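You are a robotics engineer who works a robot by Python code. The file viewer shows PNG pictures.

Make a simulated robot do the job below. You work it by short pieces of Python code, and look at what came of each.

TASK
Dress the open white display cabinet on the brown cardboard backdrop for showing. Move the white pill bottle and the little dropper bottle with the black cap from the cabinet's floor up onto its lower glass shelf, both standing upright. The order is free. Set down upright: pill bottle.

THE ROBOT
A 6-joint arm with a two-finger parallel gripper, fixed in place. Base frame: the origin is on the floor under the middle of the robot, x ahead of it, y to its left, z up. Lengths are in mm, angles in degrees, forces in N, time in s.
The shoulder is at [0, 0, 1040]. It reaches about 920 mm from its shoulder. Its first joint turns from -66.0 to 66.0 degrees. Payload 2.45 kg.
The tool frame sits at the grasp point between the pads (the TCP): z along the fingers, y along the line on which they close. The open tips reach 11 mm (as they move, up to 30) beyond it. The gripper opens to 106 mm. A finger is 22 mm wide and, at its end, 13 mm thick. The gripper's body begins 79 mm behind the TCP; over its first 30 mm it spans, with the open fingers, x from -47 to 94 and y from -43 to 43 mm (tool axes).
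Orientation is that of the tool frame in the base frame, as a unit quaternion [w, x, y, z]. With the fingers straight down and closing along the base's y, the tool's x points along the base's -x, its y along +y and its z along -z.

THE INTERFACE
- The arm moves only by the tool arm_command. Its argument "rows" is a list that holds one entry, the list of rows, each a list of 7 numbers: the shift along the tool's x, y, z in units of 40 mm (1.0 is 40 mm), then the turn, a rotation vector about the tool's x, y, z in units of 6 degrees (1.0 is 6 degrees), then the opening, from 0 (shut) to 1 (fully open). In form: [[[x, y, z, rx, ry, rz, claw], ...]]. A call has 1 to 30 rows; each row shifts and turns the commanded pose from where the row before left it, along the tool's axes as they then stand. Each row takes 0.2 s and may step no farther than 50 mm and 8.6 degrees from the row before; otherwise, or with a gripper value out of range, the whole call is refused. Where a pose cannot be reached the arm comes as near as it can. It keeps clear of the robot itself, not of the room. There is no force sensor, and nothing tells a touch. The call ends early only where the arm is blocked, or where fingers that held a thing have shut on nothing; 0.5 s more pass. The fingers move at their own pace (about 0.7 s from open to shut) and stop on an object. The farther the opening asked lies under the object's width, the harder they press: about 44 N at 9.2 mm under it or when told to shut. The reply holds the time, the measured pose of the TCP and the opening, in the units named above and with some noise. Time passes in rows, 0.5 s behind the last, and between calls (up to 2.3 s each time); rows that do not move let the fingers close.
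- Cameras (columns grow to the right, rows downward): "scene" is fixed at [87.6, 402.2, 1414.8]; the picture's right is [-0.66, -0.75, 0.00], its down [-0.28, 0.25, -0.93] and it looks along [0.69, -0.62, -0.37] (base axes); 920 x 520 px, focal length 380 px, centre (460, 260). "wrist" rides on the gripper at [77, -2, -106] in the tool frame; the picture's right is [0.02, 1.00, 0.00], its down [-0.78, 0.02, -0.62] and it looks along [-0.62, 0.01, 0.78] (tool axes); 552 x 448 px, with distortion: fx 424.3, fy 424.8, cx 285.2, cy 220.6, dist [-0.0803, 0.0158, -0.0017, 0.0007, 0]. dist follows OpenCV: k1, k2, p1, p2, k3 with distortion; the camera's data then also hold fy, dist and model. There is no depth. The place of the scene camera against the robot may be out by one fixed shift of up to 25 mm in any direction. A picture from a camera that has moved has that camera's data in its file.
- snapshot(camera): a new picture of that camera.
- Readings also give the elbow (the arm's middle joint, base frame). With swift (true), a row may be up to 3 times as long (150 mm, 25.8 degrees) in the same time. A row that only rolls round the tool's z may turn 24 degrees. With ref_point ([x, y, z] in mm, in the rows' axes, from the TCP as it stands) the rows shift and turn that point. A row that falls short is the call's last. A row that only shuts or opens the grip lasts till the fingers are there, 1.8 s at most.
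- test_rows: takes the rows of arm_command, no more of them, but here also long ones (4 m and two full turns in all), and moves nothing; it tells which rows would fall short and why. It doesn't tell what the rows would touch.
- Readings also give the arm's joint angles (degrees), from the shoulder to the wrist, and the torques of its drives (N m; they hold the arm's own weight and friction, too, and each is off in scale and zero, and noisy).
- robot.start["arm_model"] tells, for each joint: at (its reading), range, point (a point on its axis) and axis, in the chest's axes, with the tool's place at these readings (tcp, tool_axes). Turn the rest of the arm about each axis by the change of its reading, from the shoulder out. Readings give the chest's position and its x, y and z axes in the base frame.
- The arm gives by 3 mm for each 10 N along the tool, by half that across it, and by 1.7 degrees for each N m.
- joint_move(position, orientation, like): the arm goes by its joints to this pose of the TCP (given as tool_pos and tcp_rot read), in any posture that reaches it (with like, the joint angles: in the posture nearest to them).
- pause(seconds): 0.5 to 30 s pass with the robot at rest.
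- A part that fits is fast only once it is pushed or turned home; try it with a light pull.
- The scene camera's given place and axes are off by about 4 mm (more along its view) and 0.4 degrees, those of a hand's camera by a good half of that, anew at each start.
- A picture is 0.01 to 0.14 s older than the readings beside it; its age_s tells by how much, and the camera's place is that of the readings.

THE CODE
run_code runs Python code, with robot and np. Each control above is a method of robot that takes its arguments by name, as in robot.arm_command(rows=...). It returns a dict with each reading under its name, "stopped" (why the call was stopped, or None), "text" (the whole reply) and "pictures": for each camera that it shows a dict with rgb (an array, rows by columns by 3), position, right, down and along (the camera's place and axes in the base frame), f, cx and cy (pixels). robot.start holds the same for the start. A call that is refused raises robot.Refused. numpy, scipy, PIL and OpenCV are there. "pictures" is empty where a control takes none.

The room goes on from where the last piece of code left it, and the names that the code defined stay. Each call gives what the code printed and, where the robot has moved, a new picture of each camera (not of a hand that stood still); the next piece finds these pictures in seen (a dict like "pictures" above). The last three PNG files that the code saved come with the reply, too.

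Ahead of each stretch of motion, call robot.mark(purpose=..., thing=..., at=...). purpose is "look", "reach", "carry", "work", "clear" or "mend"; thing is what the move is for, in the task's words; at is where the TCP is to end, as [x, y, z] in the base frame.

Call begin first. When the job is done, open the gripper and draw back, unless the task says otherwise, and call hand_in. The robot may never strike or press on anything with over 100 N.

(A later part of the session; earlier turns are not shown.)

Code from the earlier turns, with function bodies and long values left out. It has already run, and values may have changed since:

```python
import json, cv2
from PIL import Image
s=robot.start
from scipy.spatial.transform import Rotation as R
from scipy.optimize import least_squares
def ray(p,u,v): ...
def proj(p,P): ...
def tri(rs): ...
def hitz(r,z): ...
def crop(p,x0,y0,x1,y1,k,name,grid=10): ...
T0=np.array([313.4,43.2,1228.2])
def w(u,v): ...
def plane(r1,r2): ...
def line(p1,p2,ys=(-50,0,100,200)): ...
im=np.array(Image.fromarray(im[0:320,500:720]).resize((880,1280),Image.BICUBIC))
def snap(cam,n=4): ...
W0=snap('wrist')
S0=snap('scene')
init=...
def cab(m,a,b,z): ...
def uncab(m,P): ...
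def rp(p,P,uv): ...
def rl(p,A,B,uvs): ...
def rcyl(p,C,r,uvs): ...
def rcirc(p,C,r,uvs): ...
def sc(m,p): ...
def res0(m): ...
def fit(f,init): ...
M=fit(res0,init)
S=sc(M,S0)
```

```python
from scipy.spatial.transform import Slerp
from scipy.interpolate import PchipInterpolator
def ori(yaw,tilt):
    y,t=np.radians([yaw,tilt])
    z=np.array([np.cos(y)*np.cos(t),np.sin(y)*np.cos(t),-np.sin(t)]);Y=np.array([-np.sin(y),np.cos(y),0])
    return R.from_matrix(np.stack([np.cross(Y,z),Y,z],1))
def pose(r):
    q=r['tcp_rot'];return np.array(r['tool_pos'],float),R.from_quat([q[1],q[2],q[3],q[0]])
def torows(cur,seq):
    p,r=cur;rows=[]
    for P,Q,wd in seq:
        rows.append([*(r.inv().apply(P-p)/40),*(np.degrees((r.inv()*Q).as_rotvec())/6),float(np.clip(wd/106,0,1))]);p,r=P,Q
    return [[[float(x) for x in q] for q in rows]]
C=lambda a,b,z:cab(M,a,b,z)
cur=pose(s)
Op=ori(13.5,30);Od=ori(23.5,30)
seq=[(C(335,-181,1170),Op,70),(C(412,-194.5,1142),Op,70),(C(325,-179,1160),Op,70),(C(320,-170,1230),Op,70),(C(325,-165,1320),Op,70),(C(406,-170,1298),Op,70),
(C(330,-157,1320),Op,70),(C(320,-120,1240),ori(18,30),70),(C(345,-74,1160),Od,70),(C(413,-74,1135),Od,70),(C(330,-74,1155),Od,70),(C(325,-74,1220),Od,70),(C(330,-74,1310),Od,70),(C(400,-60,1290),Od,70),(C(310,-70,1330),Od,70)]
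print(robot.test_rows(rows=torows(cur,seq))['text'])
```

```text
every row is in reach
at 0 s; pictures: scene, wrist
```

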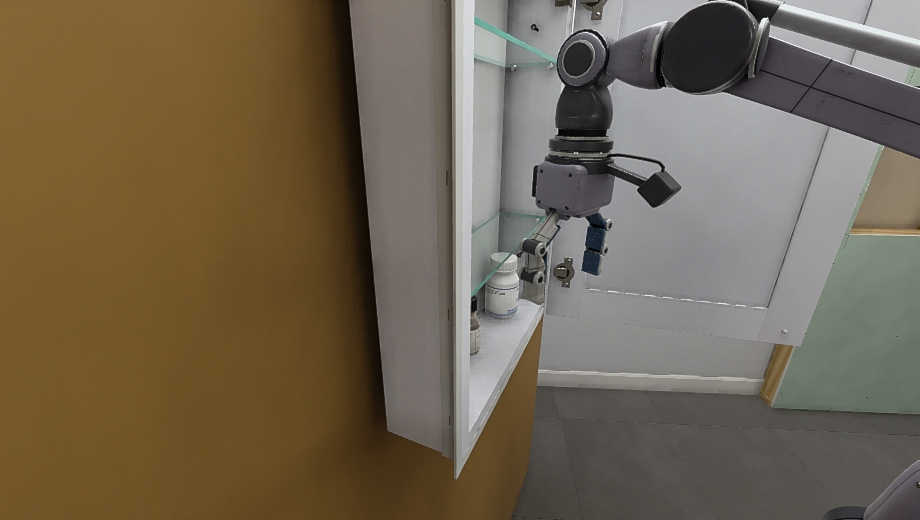

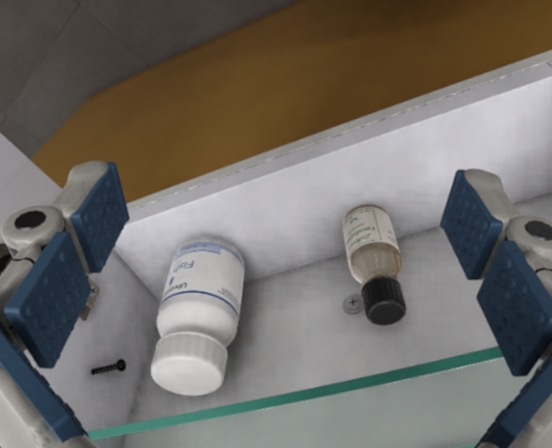

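```python
def path(cur,w0,wps,n,ease=True):
    # smooth path through waypoints (P,Q,width)
    Ps=np.array([cur[0]]+[x[0] for x in wps]);Qs=[cur[1]]+[x[1] for x in wps];ws=[w0]+[x[2] for x in wps]
    L=np.r_[0,np.cumsum([max(np.linalg.norm(Ps[i+1]-Ps[i]),3*np.degrees((Qs[i].inv()*Qs[i+1]).magnitude()),1e-3) for i in range(len(wps))])]
    t=np.arange(1,n+1)/n
    u=(0.25*t+0.75*(1-np.cos(np.pi*t))/2 if ease else t)*L[-1];u=np.minimum(u,L[-1])
    f=PchipInterpolator(L,uncab(M,Ps));sl=Slerp(L,R.concatenate(Qs))
    return [(C(*f(x)),sl(x),np.interp(x,L,ws)) for x in u]
def go(seq):
    global cur,last
    last=robot.arm_command(rows=torows(cur,seq));print(last['text'])
    m=pose(last);print('cab',uncab(M,m[0]),'err',m[0]-seq[-1][0],np.degrees((seq[-1][1].inv()*m[1]).as_rotvec()),last['stopped'])
    cur=(seq[-1][0],seq[-1][1]) if not last['stopped'] else m
seq=path(cur,106,[(C(314,-140,1195),ori(8,56),76),(C(335,-181,1170),Op,70)],13)
print(robot.test_rows(rows=torows(cur,seq))['text'])
robot.mark(purpose='reach',thing='white pill bottle',at=[float(x) for x in C(412,-194.5,1142)])
go(seq)
W1=snap('wrist',2);S1=snap('scene',2)
crop(W1,0,0,552,448,3,'a.png',20)
crop(S1,440,170,760,400,4,'b.png',20)
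```

```text
every row is in reach
t: 3.1
tool_pos: [379.4, -32.9, 1170.9]
tcp_rot: [0.498, -0.101, 0.859, 0.058]
width: 69.9
joint angles: [22.4, -36.1, 0.0, 91.9, 45.6, 45.3, -55.5]
joint torques: [-0.04, -3.2, 1.59, -10.66, 0.67, -0.99, -0.04]
elbow: [-170.9, 71.6, 1293.2]
joints allow a turn about the tool's z of: [220.0, -110.0]
chest position: [0.2, -0.3, 1039.7]
chest axes: [[1.0, 0.0, 0.0], [0.0, 1.0, 0.0], [0.0, 0.0, 1.0]]
cab [ 334.92 -181.27 1170.9 ] err [ 0.03 -0.28  0.9 ] [ 0.13 -0.2   0.01] None
at 3 s; pictures: scene, wrist, a.png, b.png
```

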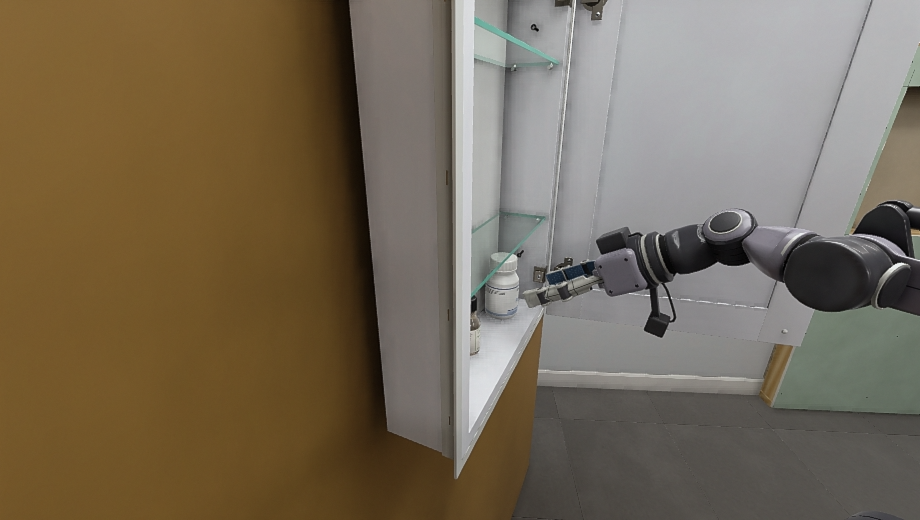

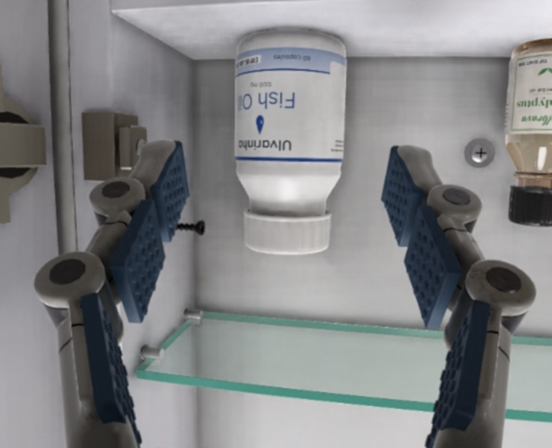

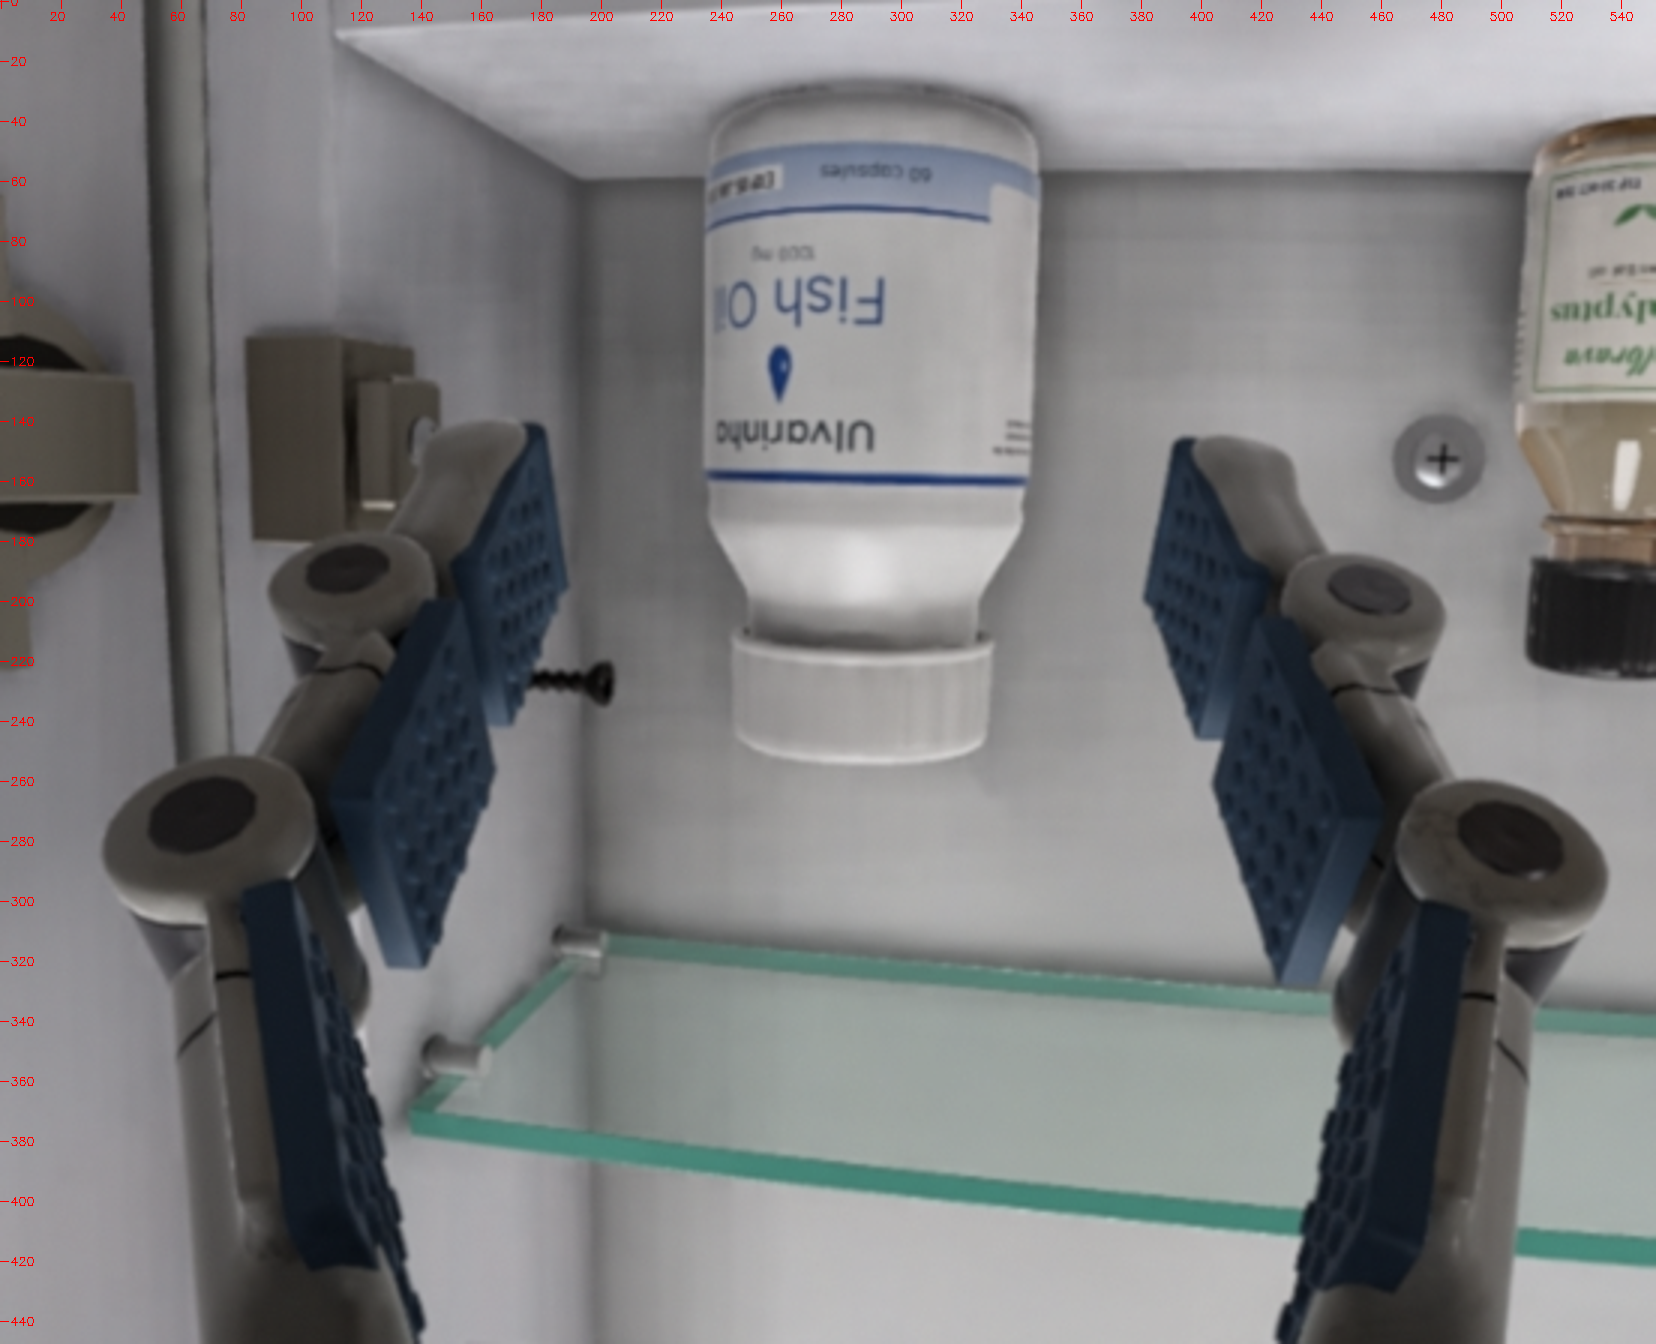

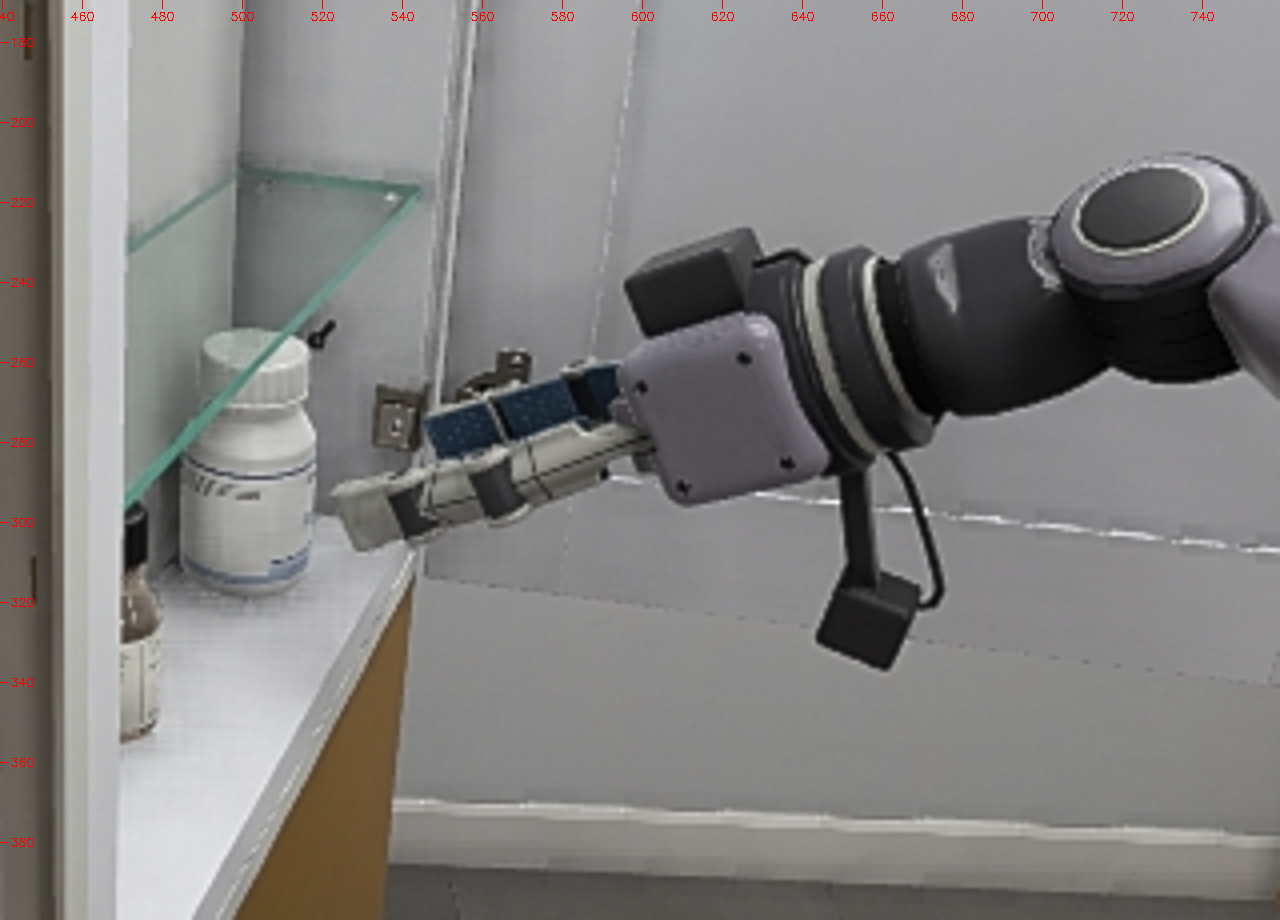

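```python
P0=pose(s);P1=pose(last)
def wc(m,p,ps):
    q=dict(p);q['position']=p['position']+ps[1].apply([m['wx'],m['wy'],m['wz']])
    r=R.from_rotvec(ps[1].apply(np.radians([m['r1'],m['r2'],m['r3']])))
    for k in('right','down','along'): q[k]=r.apply(p[k])
    return q
W0raw=W0
def res1(m):
    global W0
    g=type('g',(),m);c=lambda a,b,z:cab(m,a,b,z);S=sc(m,S0)
    W0=wc(m,W0raw,P0);r=res0(m);W=wc(m,W1,P1)
    r+=[g.wx/1.5,g.wy/1.5,g.wz/1.5,g.r1/.15,g.r2/.15,g.r3/.15]
    r+=rp(W,c(g.af,g.br,g.zf),(112,10.7))+rp(W,c(g.ab,g.br,g.zf),(193,59.5))+rl(W,c(g.ab,0,g.zf),c(g.ab,1,g.zf),[(500,56.5)])
    r+=rl(W,c(g.asf,0,g.zs),c(g.asf,1,g.zs),[(137,377.5),(430,411),(550,421.3)])+rl(W,c(g.asf,0,g.zs-g.ts),c(g.asf,1,g.zs-g.ts),[(146,371),(430,402.3),(550,412.7)])
    r+=rcyl(W,c(g.pa,g.pb,1150),g.pr,[(234.5,85),(235,155),(346.3,70),(343,155)])
    r+=rp(W,c(g.ka,g.kb,g.kz),(200,227))+rp(W,c(g.la,g.lb,g.lz),(329.5,72.7))
    r+=rp(W,c(g.ma,g.mb,g.mz),(480.5,152.5))+rp(W0,c(g.ma,g.mb,g.mz),(352.5,301.3))
    r+=rcyl(W,c(g.da,g.db,1140),g.dr,[(508.7,65),(504,130)])
    t1=lambda *v:P1[0]+P1[1].apply(v);t0=lambda *v:P0[0]+P0[1].apply(v)
    r+=rp(W,t1(g.pw,-g.y1,g.t1),(181,141))+rp(W,t1(-g.pw,-g.y1,g.t1),(189,195))+rp(W,t1(g.pw,g.y1,g.t1),(391,146))+rp(W,t1(-g.pw,g.y1,g.t1),(380.7,199))
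    r+=rp(W0,t0(g.pw,-g.y0,g.tip),(114.3,162))+rp(W0,t0(-g.pw,-g.y0,g.tip),(129,218))+rp(W0,t0(g.pw,g.y0,g.tip),(457.7,170))+rp(W0,t0(-g.pw,g.y0,g.tip),(439.5,224))
    r+=[(g.y1-35)/1,(g.y0-53)/1,(g.pw-10.8)/.5]
    r+=rp(S,t1(-g.pw,-g.y1,g.t1),(545.7,274))
    W0=W0raw
    return r
i1=dict(M,wx=0,wy=0,wz=0,r1=0,r2=0,r3=0,ma=448,mb=-90,mz=1150,pw=11,y1=35,y0=53,t1=20)
M1=fit(res1,i1)
W=wc(M1,W1,P1);Wz=wc(M1,W0,P0);S=sc(M1,S0)
def hita(m,r,a,i=0):
    o,d=uncab(m,r[0]),uncab(m,r[1]);return o+d*(a-o[i])/d[i]
print('hinge',hita(M1,ray(W,113,112),M1['af']-2),hita(M1,ray(W,114,179),M1['af']-2),hita(M1,ray(W,130,127),M1['af']+2),hita(M1,ray(W,146,128),M1['af']+16),hita(M1,ray(W,137,116),M1['af']+18))
print('door hinge',uncab(M1,tri([ray(W,45,164),ray(S,555,268)])[0]))
def tool(p,ps,uv,val,i):
    o,d=ray(p,*uv);o=ps[1].inv().apply(o-ps[0]);d=ps[1].inv().apply(d);return o+d*(val-o[i])/d[i]
for uv in[(89,196),(34,282),(481,205),(535,291),(143,150)]: print(tool(W,P1,uv,12,0))
for uv in[(158,188),(170,241),(150,200),(164,256),(122,267),(141,322)]: print(tool(W,P1,uv,-M1['y1'],1))
print(cab(M1,M1['pa'],M1['pb'],0),uncab(M,cab(M1,M1['pa'],M1['pb'],0)))
```

```text
sx=4.9(1.9), sy=1.2(2.6), sz=-1.4(1.6), yaw=23.7(0.1), zf=1100.4(0.7), af=363.0(0.7), ab=446.3(0.9), br=-255.6(1.4), bl=57.8(2.3), zs=1252.9(0.7), ts=4.0(0.3), asf=369.5(0.4), zu=1469.3(2.1), pa=415.2(0.9), pb=-194.0(1.1), pz=1197.8(0.9), pr=26.2(0.3), da=423.1(0.7), db=-75.7(1.1), dz=1181.4(1.1), dr=16.4(0.3), ka=402.3(0.9), kb=-234.5(1.2), kz=1189.1(0.7), la=398.3(1.0), lb=-174.2(1.1), lz=1117.9(0.8), ga=408.4(1.0), gb=-67.6(1.1), gz=1139.3(1.3), gz2=1108.4(1.5), tip=7.1(1.0), wx=-0.6(0.7), wy=-1.2(0.5), wz=3.5(0.9), r1=-0.0(0.1), r2=0.1(0.1), r3=-0.3(0.1), ma=444.2(1.1), mb=-97.1(1.2), mz=1149.2(0.8), pw=10.7(0.2), y1=34.9(0.7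), y0=52.3(0.6), t1=23.4(1.1)
[ 0.4  0.1 -0.1 -0.4 -1.5 -0.5 -0.9  0.2 -1.  -0.6 -0.2 -0.9 -0.9  1.6
  0.1  0.   2.5 -2.4  0.2  0.6  0.6  0.3  0.5  0.4  1.4  0.6 -0.2  0.7
  0.6  0.5 -0.2 -0.4  0.  -0.5  0.5  0.6  0.9 -0.2 -0.8  0.3 -0.6  0.3
  0.1 -0.1  0.1  0.8 -0.4  0.7 -0.4  0.5  0.1  0.  -0.1 -0.3  0.4  0.5
 -0.3 -0.3 -0.1 -0.1 -0.1 -0.2  0.2 -0.  -0.1  0.2  0.3 -0.2 -0.3 -0.1
  0.1  0.1  0.2  0.   0.2  0.   0.3  0.2 -0.1 -0.2 -0.5 -0.4 -0.8  2.3
 -0.1  0.6 -2.1 -1.1  0.2 -0.5 -0.2 -0.6 -0.2 -0.3 -0.   0.1 -0.   0.5
  0.3 -0.9  0.   0.  -0.1  0.6  0.2 -0.  -0.1  0.1  0.1 -0.1  0.1 -0.2
 -3.5  0.2 -3.9 -0.2 -2.5  0.1 -2.5  0.   1.9 -0.9  0.9 -0.8  1.6 -0.
  2.1  0.6 -0.1 -0.7 -0.1 -0.3  0.4]
hinge [ 361.02 -254.07 1138.55] [ 361.02 -254.38 1164.27] [ 365.02 -249.22 1143.96] [ 379.02 -249.68 1143.43] [ 381.02 -254.88 1138.23]
door hinge [ 348.64 -275.82 1158.92]
[ 12.   -51.79 -10.31]
[ 12.   -52.33 -41.69]
[ 12.    53.45 -10.53]
[ 12.    54.13 -41.62]
[ 12.   -43.86  14.9 ]
[ 10.6  -34.87  -3.86]
[-10.5  -34.87  -2.1 ]
[ 12.16 -34.87 -11.77]
[ -9.53 -34.87  -9.98]
[ 12.09 -34.87 -36.57]
[ -8.14 -34.87 -35.5 ]
[458.13 -10.9    0.  ] [ 415.9  -192.44    0.  ]
at 3 s; pictures: none, as the robot has not moved
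```

```python
M=M1
print(P1[1].inv().apply(C(M['pa'],M['pb'],1138)-P1[0]))
G=C(M['pa'],M['pb'],1138)-Op.apply([0,0.5,11.5]);print(uncab(M,G))
seq=path(cur,70,[(G,Op,70)],7)+[(G,Op,70),(G,Op,45)]
robot.mark(purpose='reach',thing='white pill bottle',at=[float(x) for x in G])
go(seq)
P2=pose(last);W2=snap('wrist',2);S2=snap('scene',2)
crop(W2,0,0,552,448,3,'a.png',20)
crop(S2,440,190,660,360,6,'b.png',20)
```

```text
[-12.05   3.21  87.23]
[ 405.3  -192.69 1143.75]
t: 5.5
tool_pos: [448.4, -12.8, 1143.4]
tcp_rot: [0.498, -0.101, 0.859, 0.058]
width: 51.4
joint angles: [12.5, -21.4, 0.0, 104.8, 37.3, 38.7, -44.3]
joint torques: [0.27, -6.04, 1.52, -10.25, 0.54, -1.05, -0.11]
elbow: [-112.3, 25.4, 1328.9]
joints allow a turn about the tool's z of: [210.0, -120.0]
chest position: [0.2, -0.3, 1039.7]
chest axes: [[1.0, 0.0, 0.0], [0.0, 1.0, 0.0], [0.0, 0.0, 1.0]]
cab [ 405.52 -191.78 1143.4 ] err [-0.17  0.91 -0.35] [ 0.13 -0.2   0.01] None
at 5 s; pictures: scene, wrist, a.png, b.png
```

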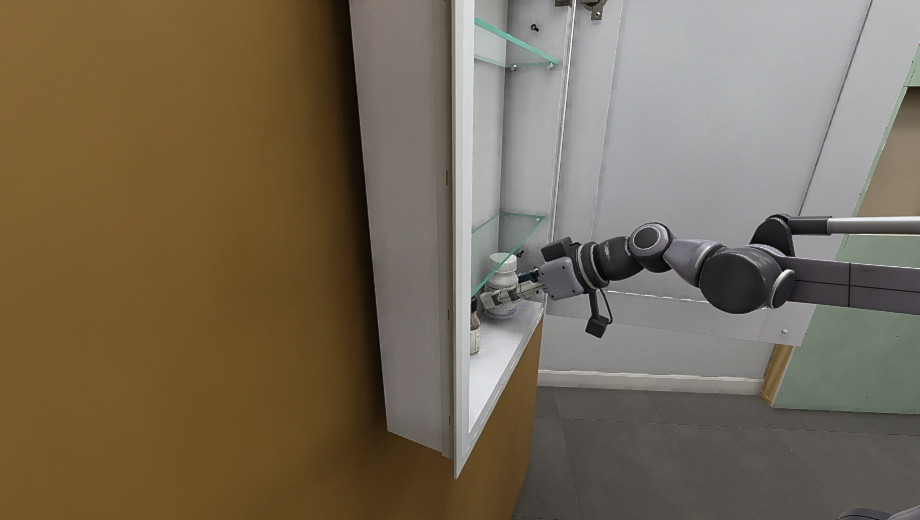

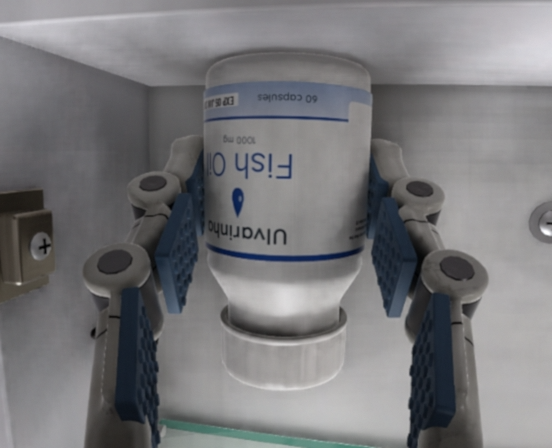

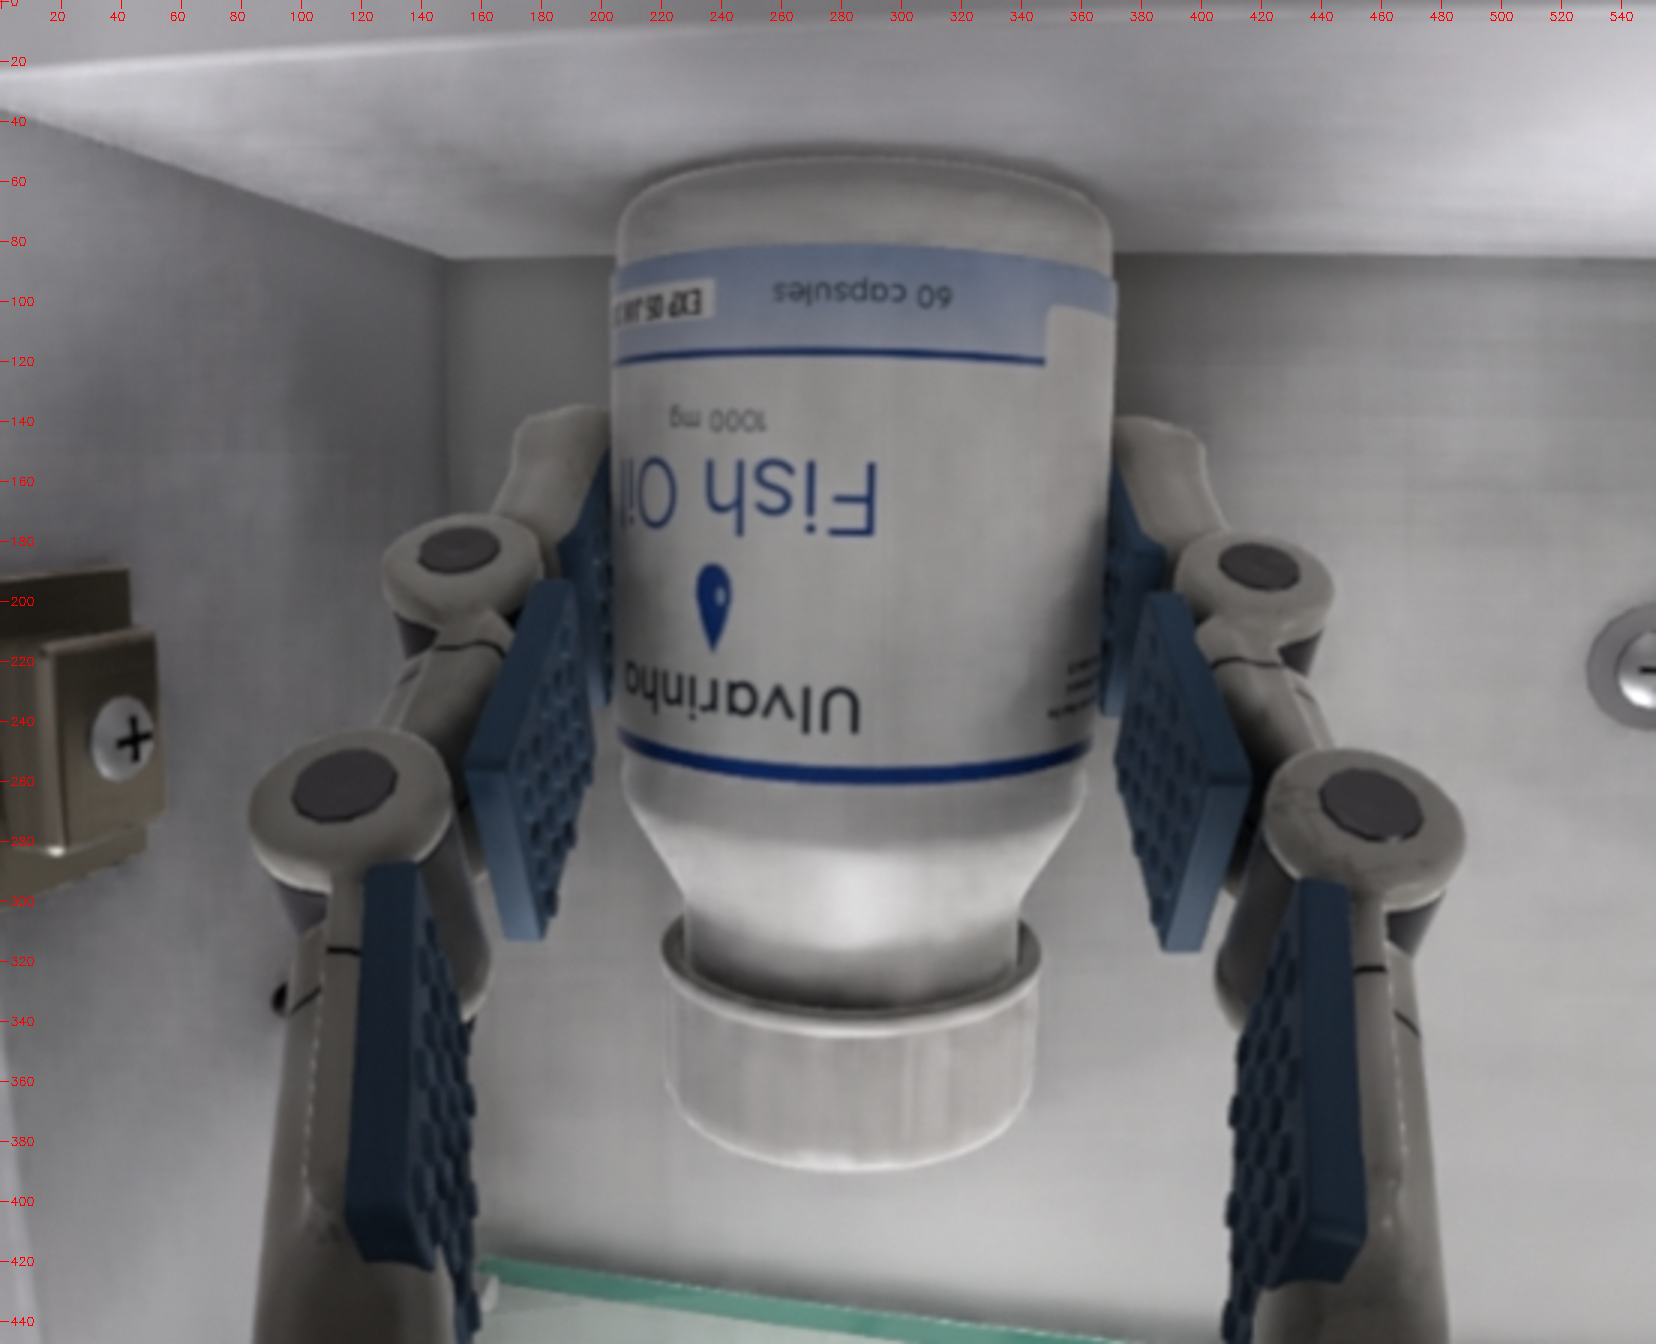

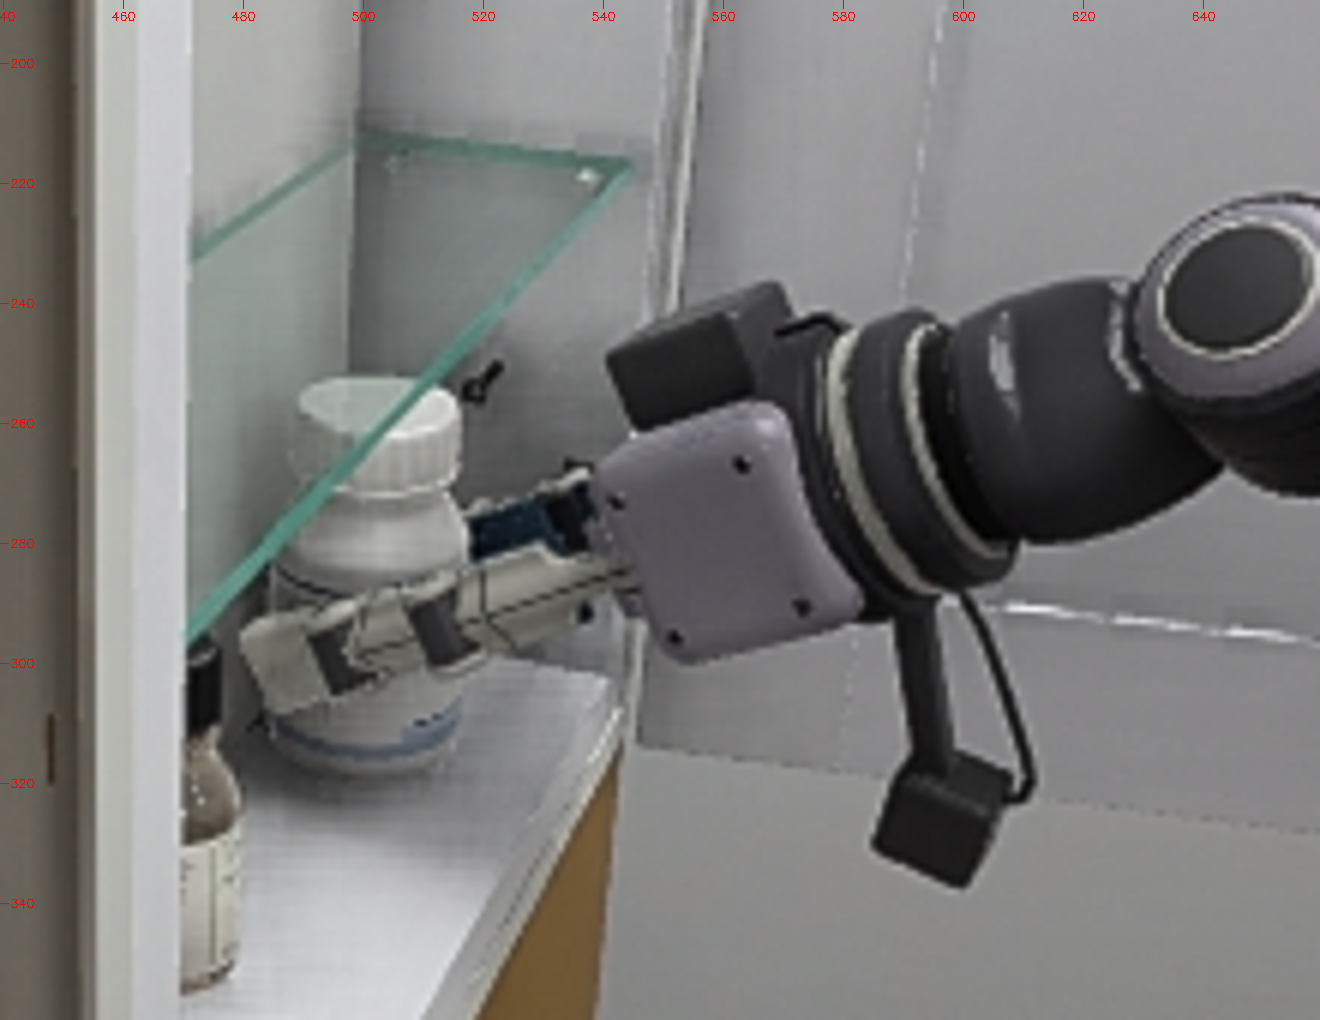

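```python
dzs=M['zs']-M['zf'];zp=G[2]+dzs;print(dzs,zp)
seq=path(cur,45,[(C(399,-190,1154),Op,45),(C(345,-179,1164),Op,45),(C(319,-172,1205),Op,45),(C(319,-168,1280),Op,45),(C(342,-168,1315),Op,45),(C(380,-170,1314),Op,45),(C(398,-171,zp+7),Op,45)],24)
print(np.array([uncab(M,q[0]) for q in seq]))
t=robot.test_rows(rows=torows(cur,seq))['text'];print(t)
assert 'every row' in t
robot.mark(purpose='carry',thing='white pill bottle',at=[float(x) for x in C(398,-171,zp)])
go(seq)
P3=pose(last);W3=snap('wrist',2);S3=snap('scene',2)
crop(W3,0,0,552,448,3,'a.png',20)
crop(S3,440,130,660,300,6,'b.png',20)
```

```text
152.5026955249673 1296.2526955249673
[[ 403.51 -191.8  1147.72]
 [ 400.48 -190.52 1152.77]
 [ 395.29 -188.91 1155.57]
 [ 386.77 -186.94 1157.57]
 [ 374.95 -184.66 1159.04]
 [ 361.07 -182.18 1160.46]
 [ 347.88 -179.65 1162.94]
 [ 337.07 -177.14 1169.6 ]
 [ 326.27 -174.59 1183.27]
 [ 319.49 -172.48 1200.04]
 [ 319.   -171.05 1216.25]
 [ 319.   -169.77 1233.93]
 [ 319.   -168.75 1252.11]
 [ 319.   -168.13 1269.47]
 [ 319.64 -168.   1285.4 ]
 [ 327.11 -168.   1302.76]
 [ 338.04 -168.   1313.95]
 [ 349.12 -168.18 1314.95]
 [ 362.22 -168.9  1314.71]
 [ 374.15 -169.66 1314.3 ]
 [ 383.12 -170.17 1313.42]
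 [ 389.82 -170.54 1309.9 ]
 [ 394.74 -170.82 1306.03]
 [ 398.   -171.   1303.25]]
every row is in reach
t: 7.5
tool_pos: [371.0, -27.4, 1180.2]
tcp_rot: [0.498, -0.101, 0.859, 0.058]
width: 44.8
joint angles: [21.9, -38.3, 0.0, 88.2, 45.0, 44.9, -54.8]
joint torques: [-0.07, -3.47, 1.53, -10.29, 0.82, -1.05, -0.11]
elbow: [-176.6, 74.5, 1288.6]
joints allow a turn about the tool's z of: [220.0, -110.0]
chest position: [0.2, -0.3, 1039.7]
chest axes: [[1.0, 0.0, 0.0], [0.0, 1.0, 0.0], [0.0, 0.0, 1.0]]
stopped in row 9: the held thing left the tool; the commanded pose is now the measured one
cab [ 328.77 -174.07 1180.2 ] err [ -62.17  -30.62 -123.05] [ 0.13 -0.2   0.01] stopped in row 9: the held thing left the tool; the commanded pose is now the measured one
at 8 s; pictures: scene, wrist, a.png, b.png
```

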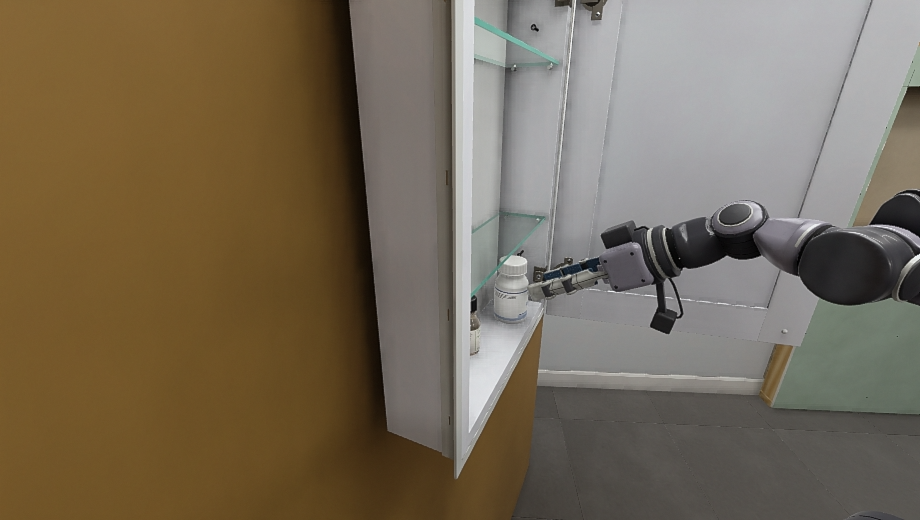

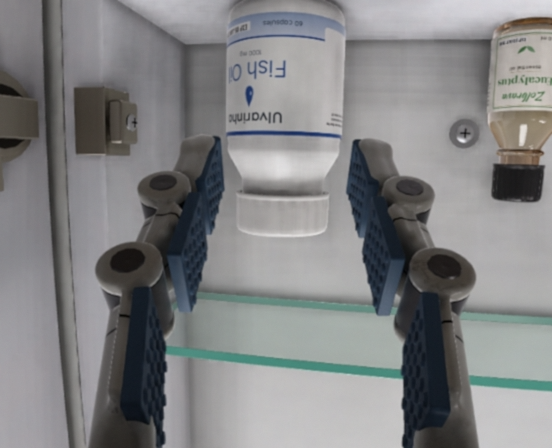

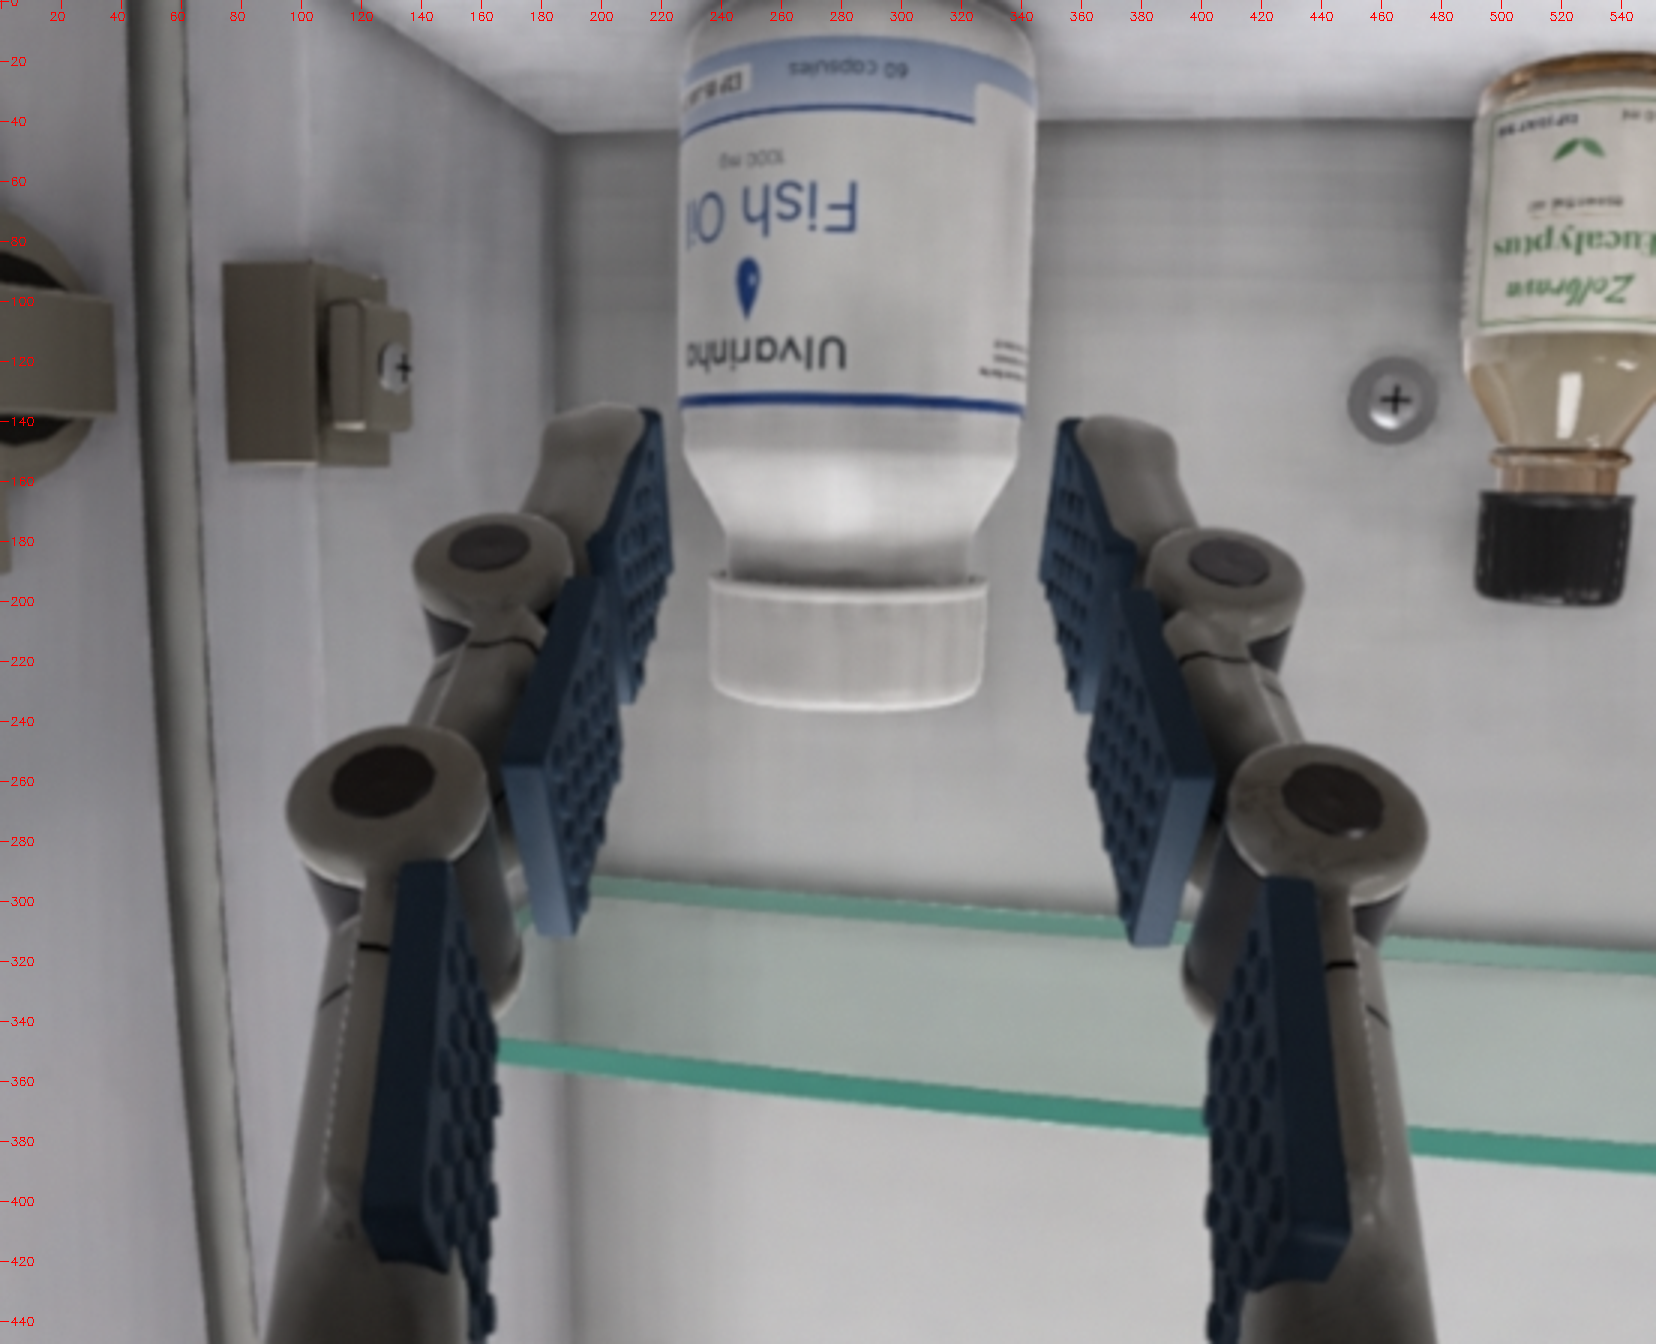

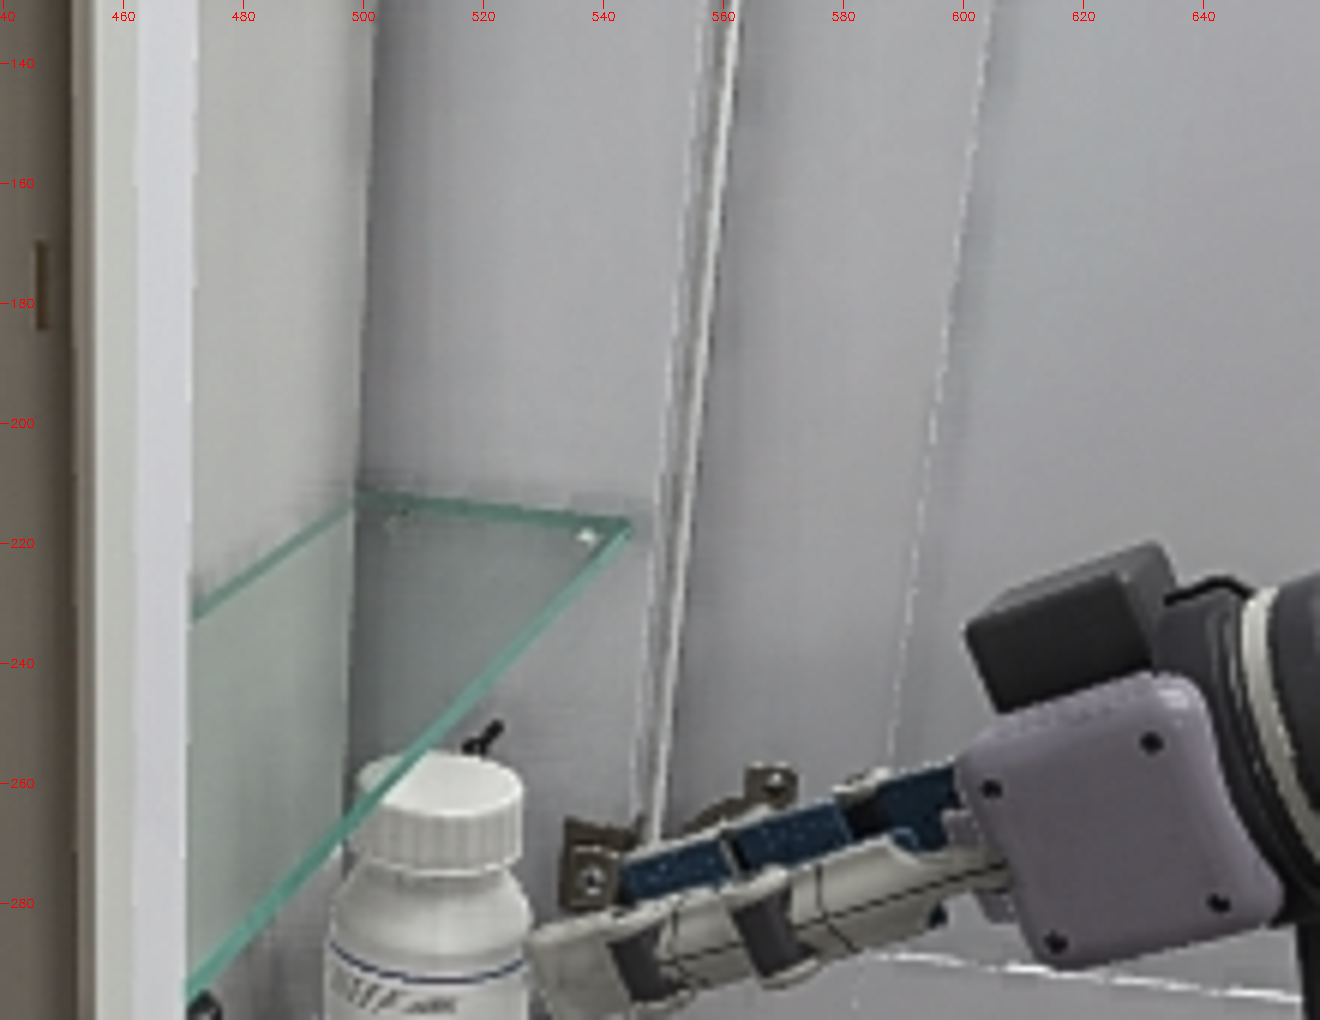

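```python
Wb=wc(M,W2,P2);Wc=wc(M,W3,P3);S=sc(M,S0)
def fitcyl(obs,r,x0):
    o=least_squares(lambda x:sum([rcyl(p,C(x[0],x[1],x0[2]),r,uv) for p,uv in obs],[]),x0[:2]);return o.x,o.fun
x,f=fitcyl([(Wb,[(203,95),(204.5,235),(371.7,100),(364.5,235)])],M['pr'],[415,-194,1140]);print(x,f,P2[1].inv().apply(C(*x,1138)-P2[0]))
x,f=fitcyl([(Wc,[(226,50),(226,130),(345,42),(341.7,130)])],M['pr'],[415,-194,1140]);print(x,f)
for nm,P in dict(corner=C(M['ab'],M['br'],M['zf']),scr=C(M['ma'],M['mb'],M['mz']),fc=C(M['af'],M['br'],M['zf']),lab=C(M['la'],M['lb'],M['lz'])).items(): print(nm,proj(Wb,P),proj(Wc,P))
for uv in[(220,136),(224,189),(211,233),(203,180)]: print(tool(Wc,P3,uv,-22.4,1),tool(Wc,P3,uv,10.7 if uv[1]<185 else -10.7,0))
crop(S3,460,240,570,350,10,'a.png',10)
crop(S2,460,240,570,350,10,'b.png',10)
q=dict(W1);q['rgb']=np.clip((W1['rgb'].astype(float)-110)*2.4,0,255).astype(np.uint8)
crop(q,80,0,360,110,5,'c.png',20)
```

```text
[ 418.35 -193.19] [ 0.64 -0.64  0.27 -0.27] [-1.71  0.92 13.86]
[ 397.83 -187.73] [ 0.4  -0.4   0.02 -0.02]
corner [[147.83  84.28]] [[185.14  45.42]]
scr [[557.03 222.49]] [[465.58 134.48]]
fc [[-29.52  23.11]] [[103.21  -8.42]]
lab [[344.89 118.07]] [[315.73  53.2 ]]
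[ 11.91 -22.4   24.26] [ 10.7  -22.77  26.63]
[ -9.28 -22.4   24.72] [-10.7  -22.72  26.82]
[ -3.97 -22.4   -6.29] [-10.7  -24.04   1.73]
[ 16.44 -22.4   -9.43] [ 10.7  -24.28  -0.55]
at 8 s; pictures: a.png, b.png, c.png
```

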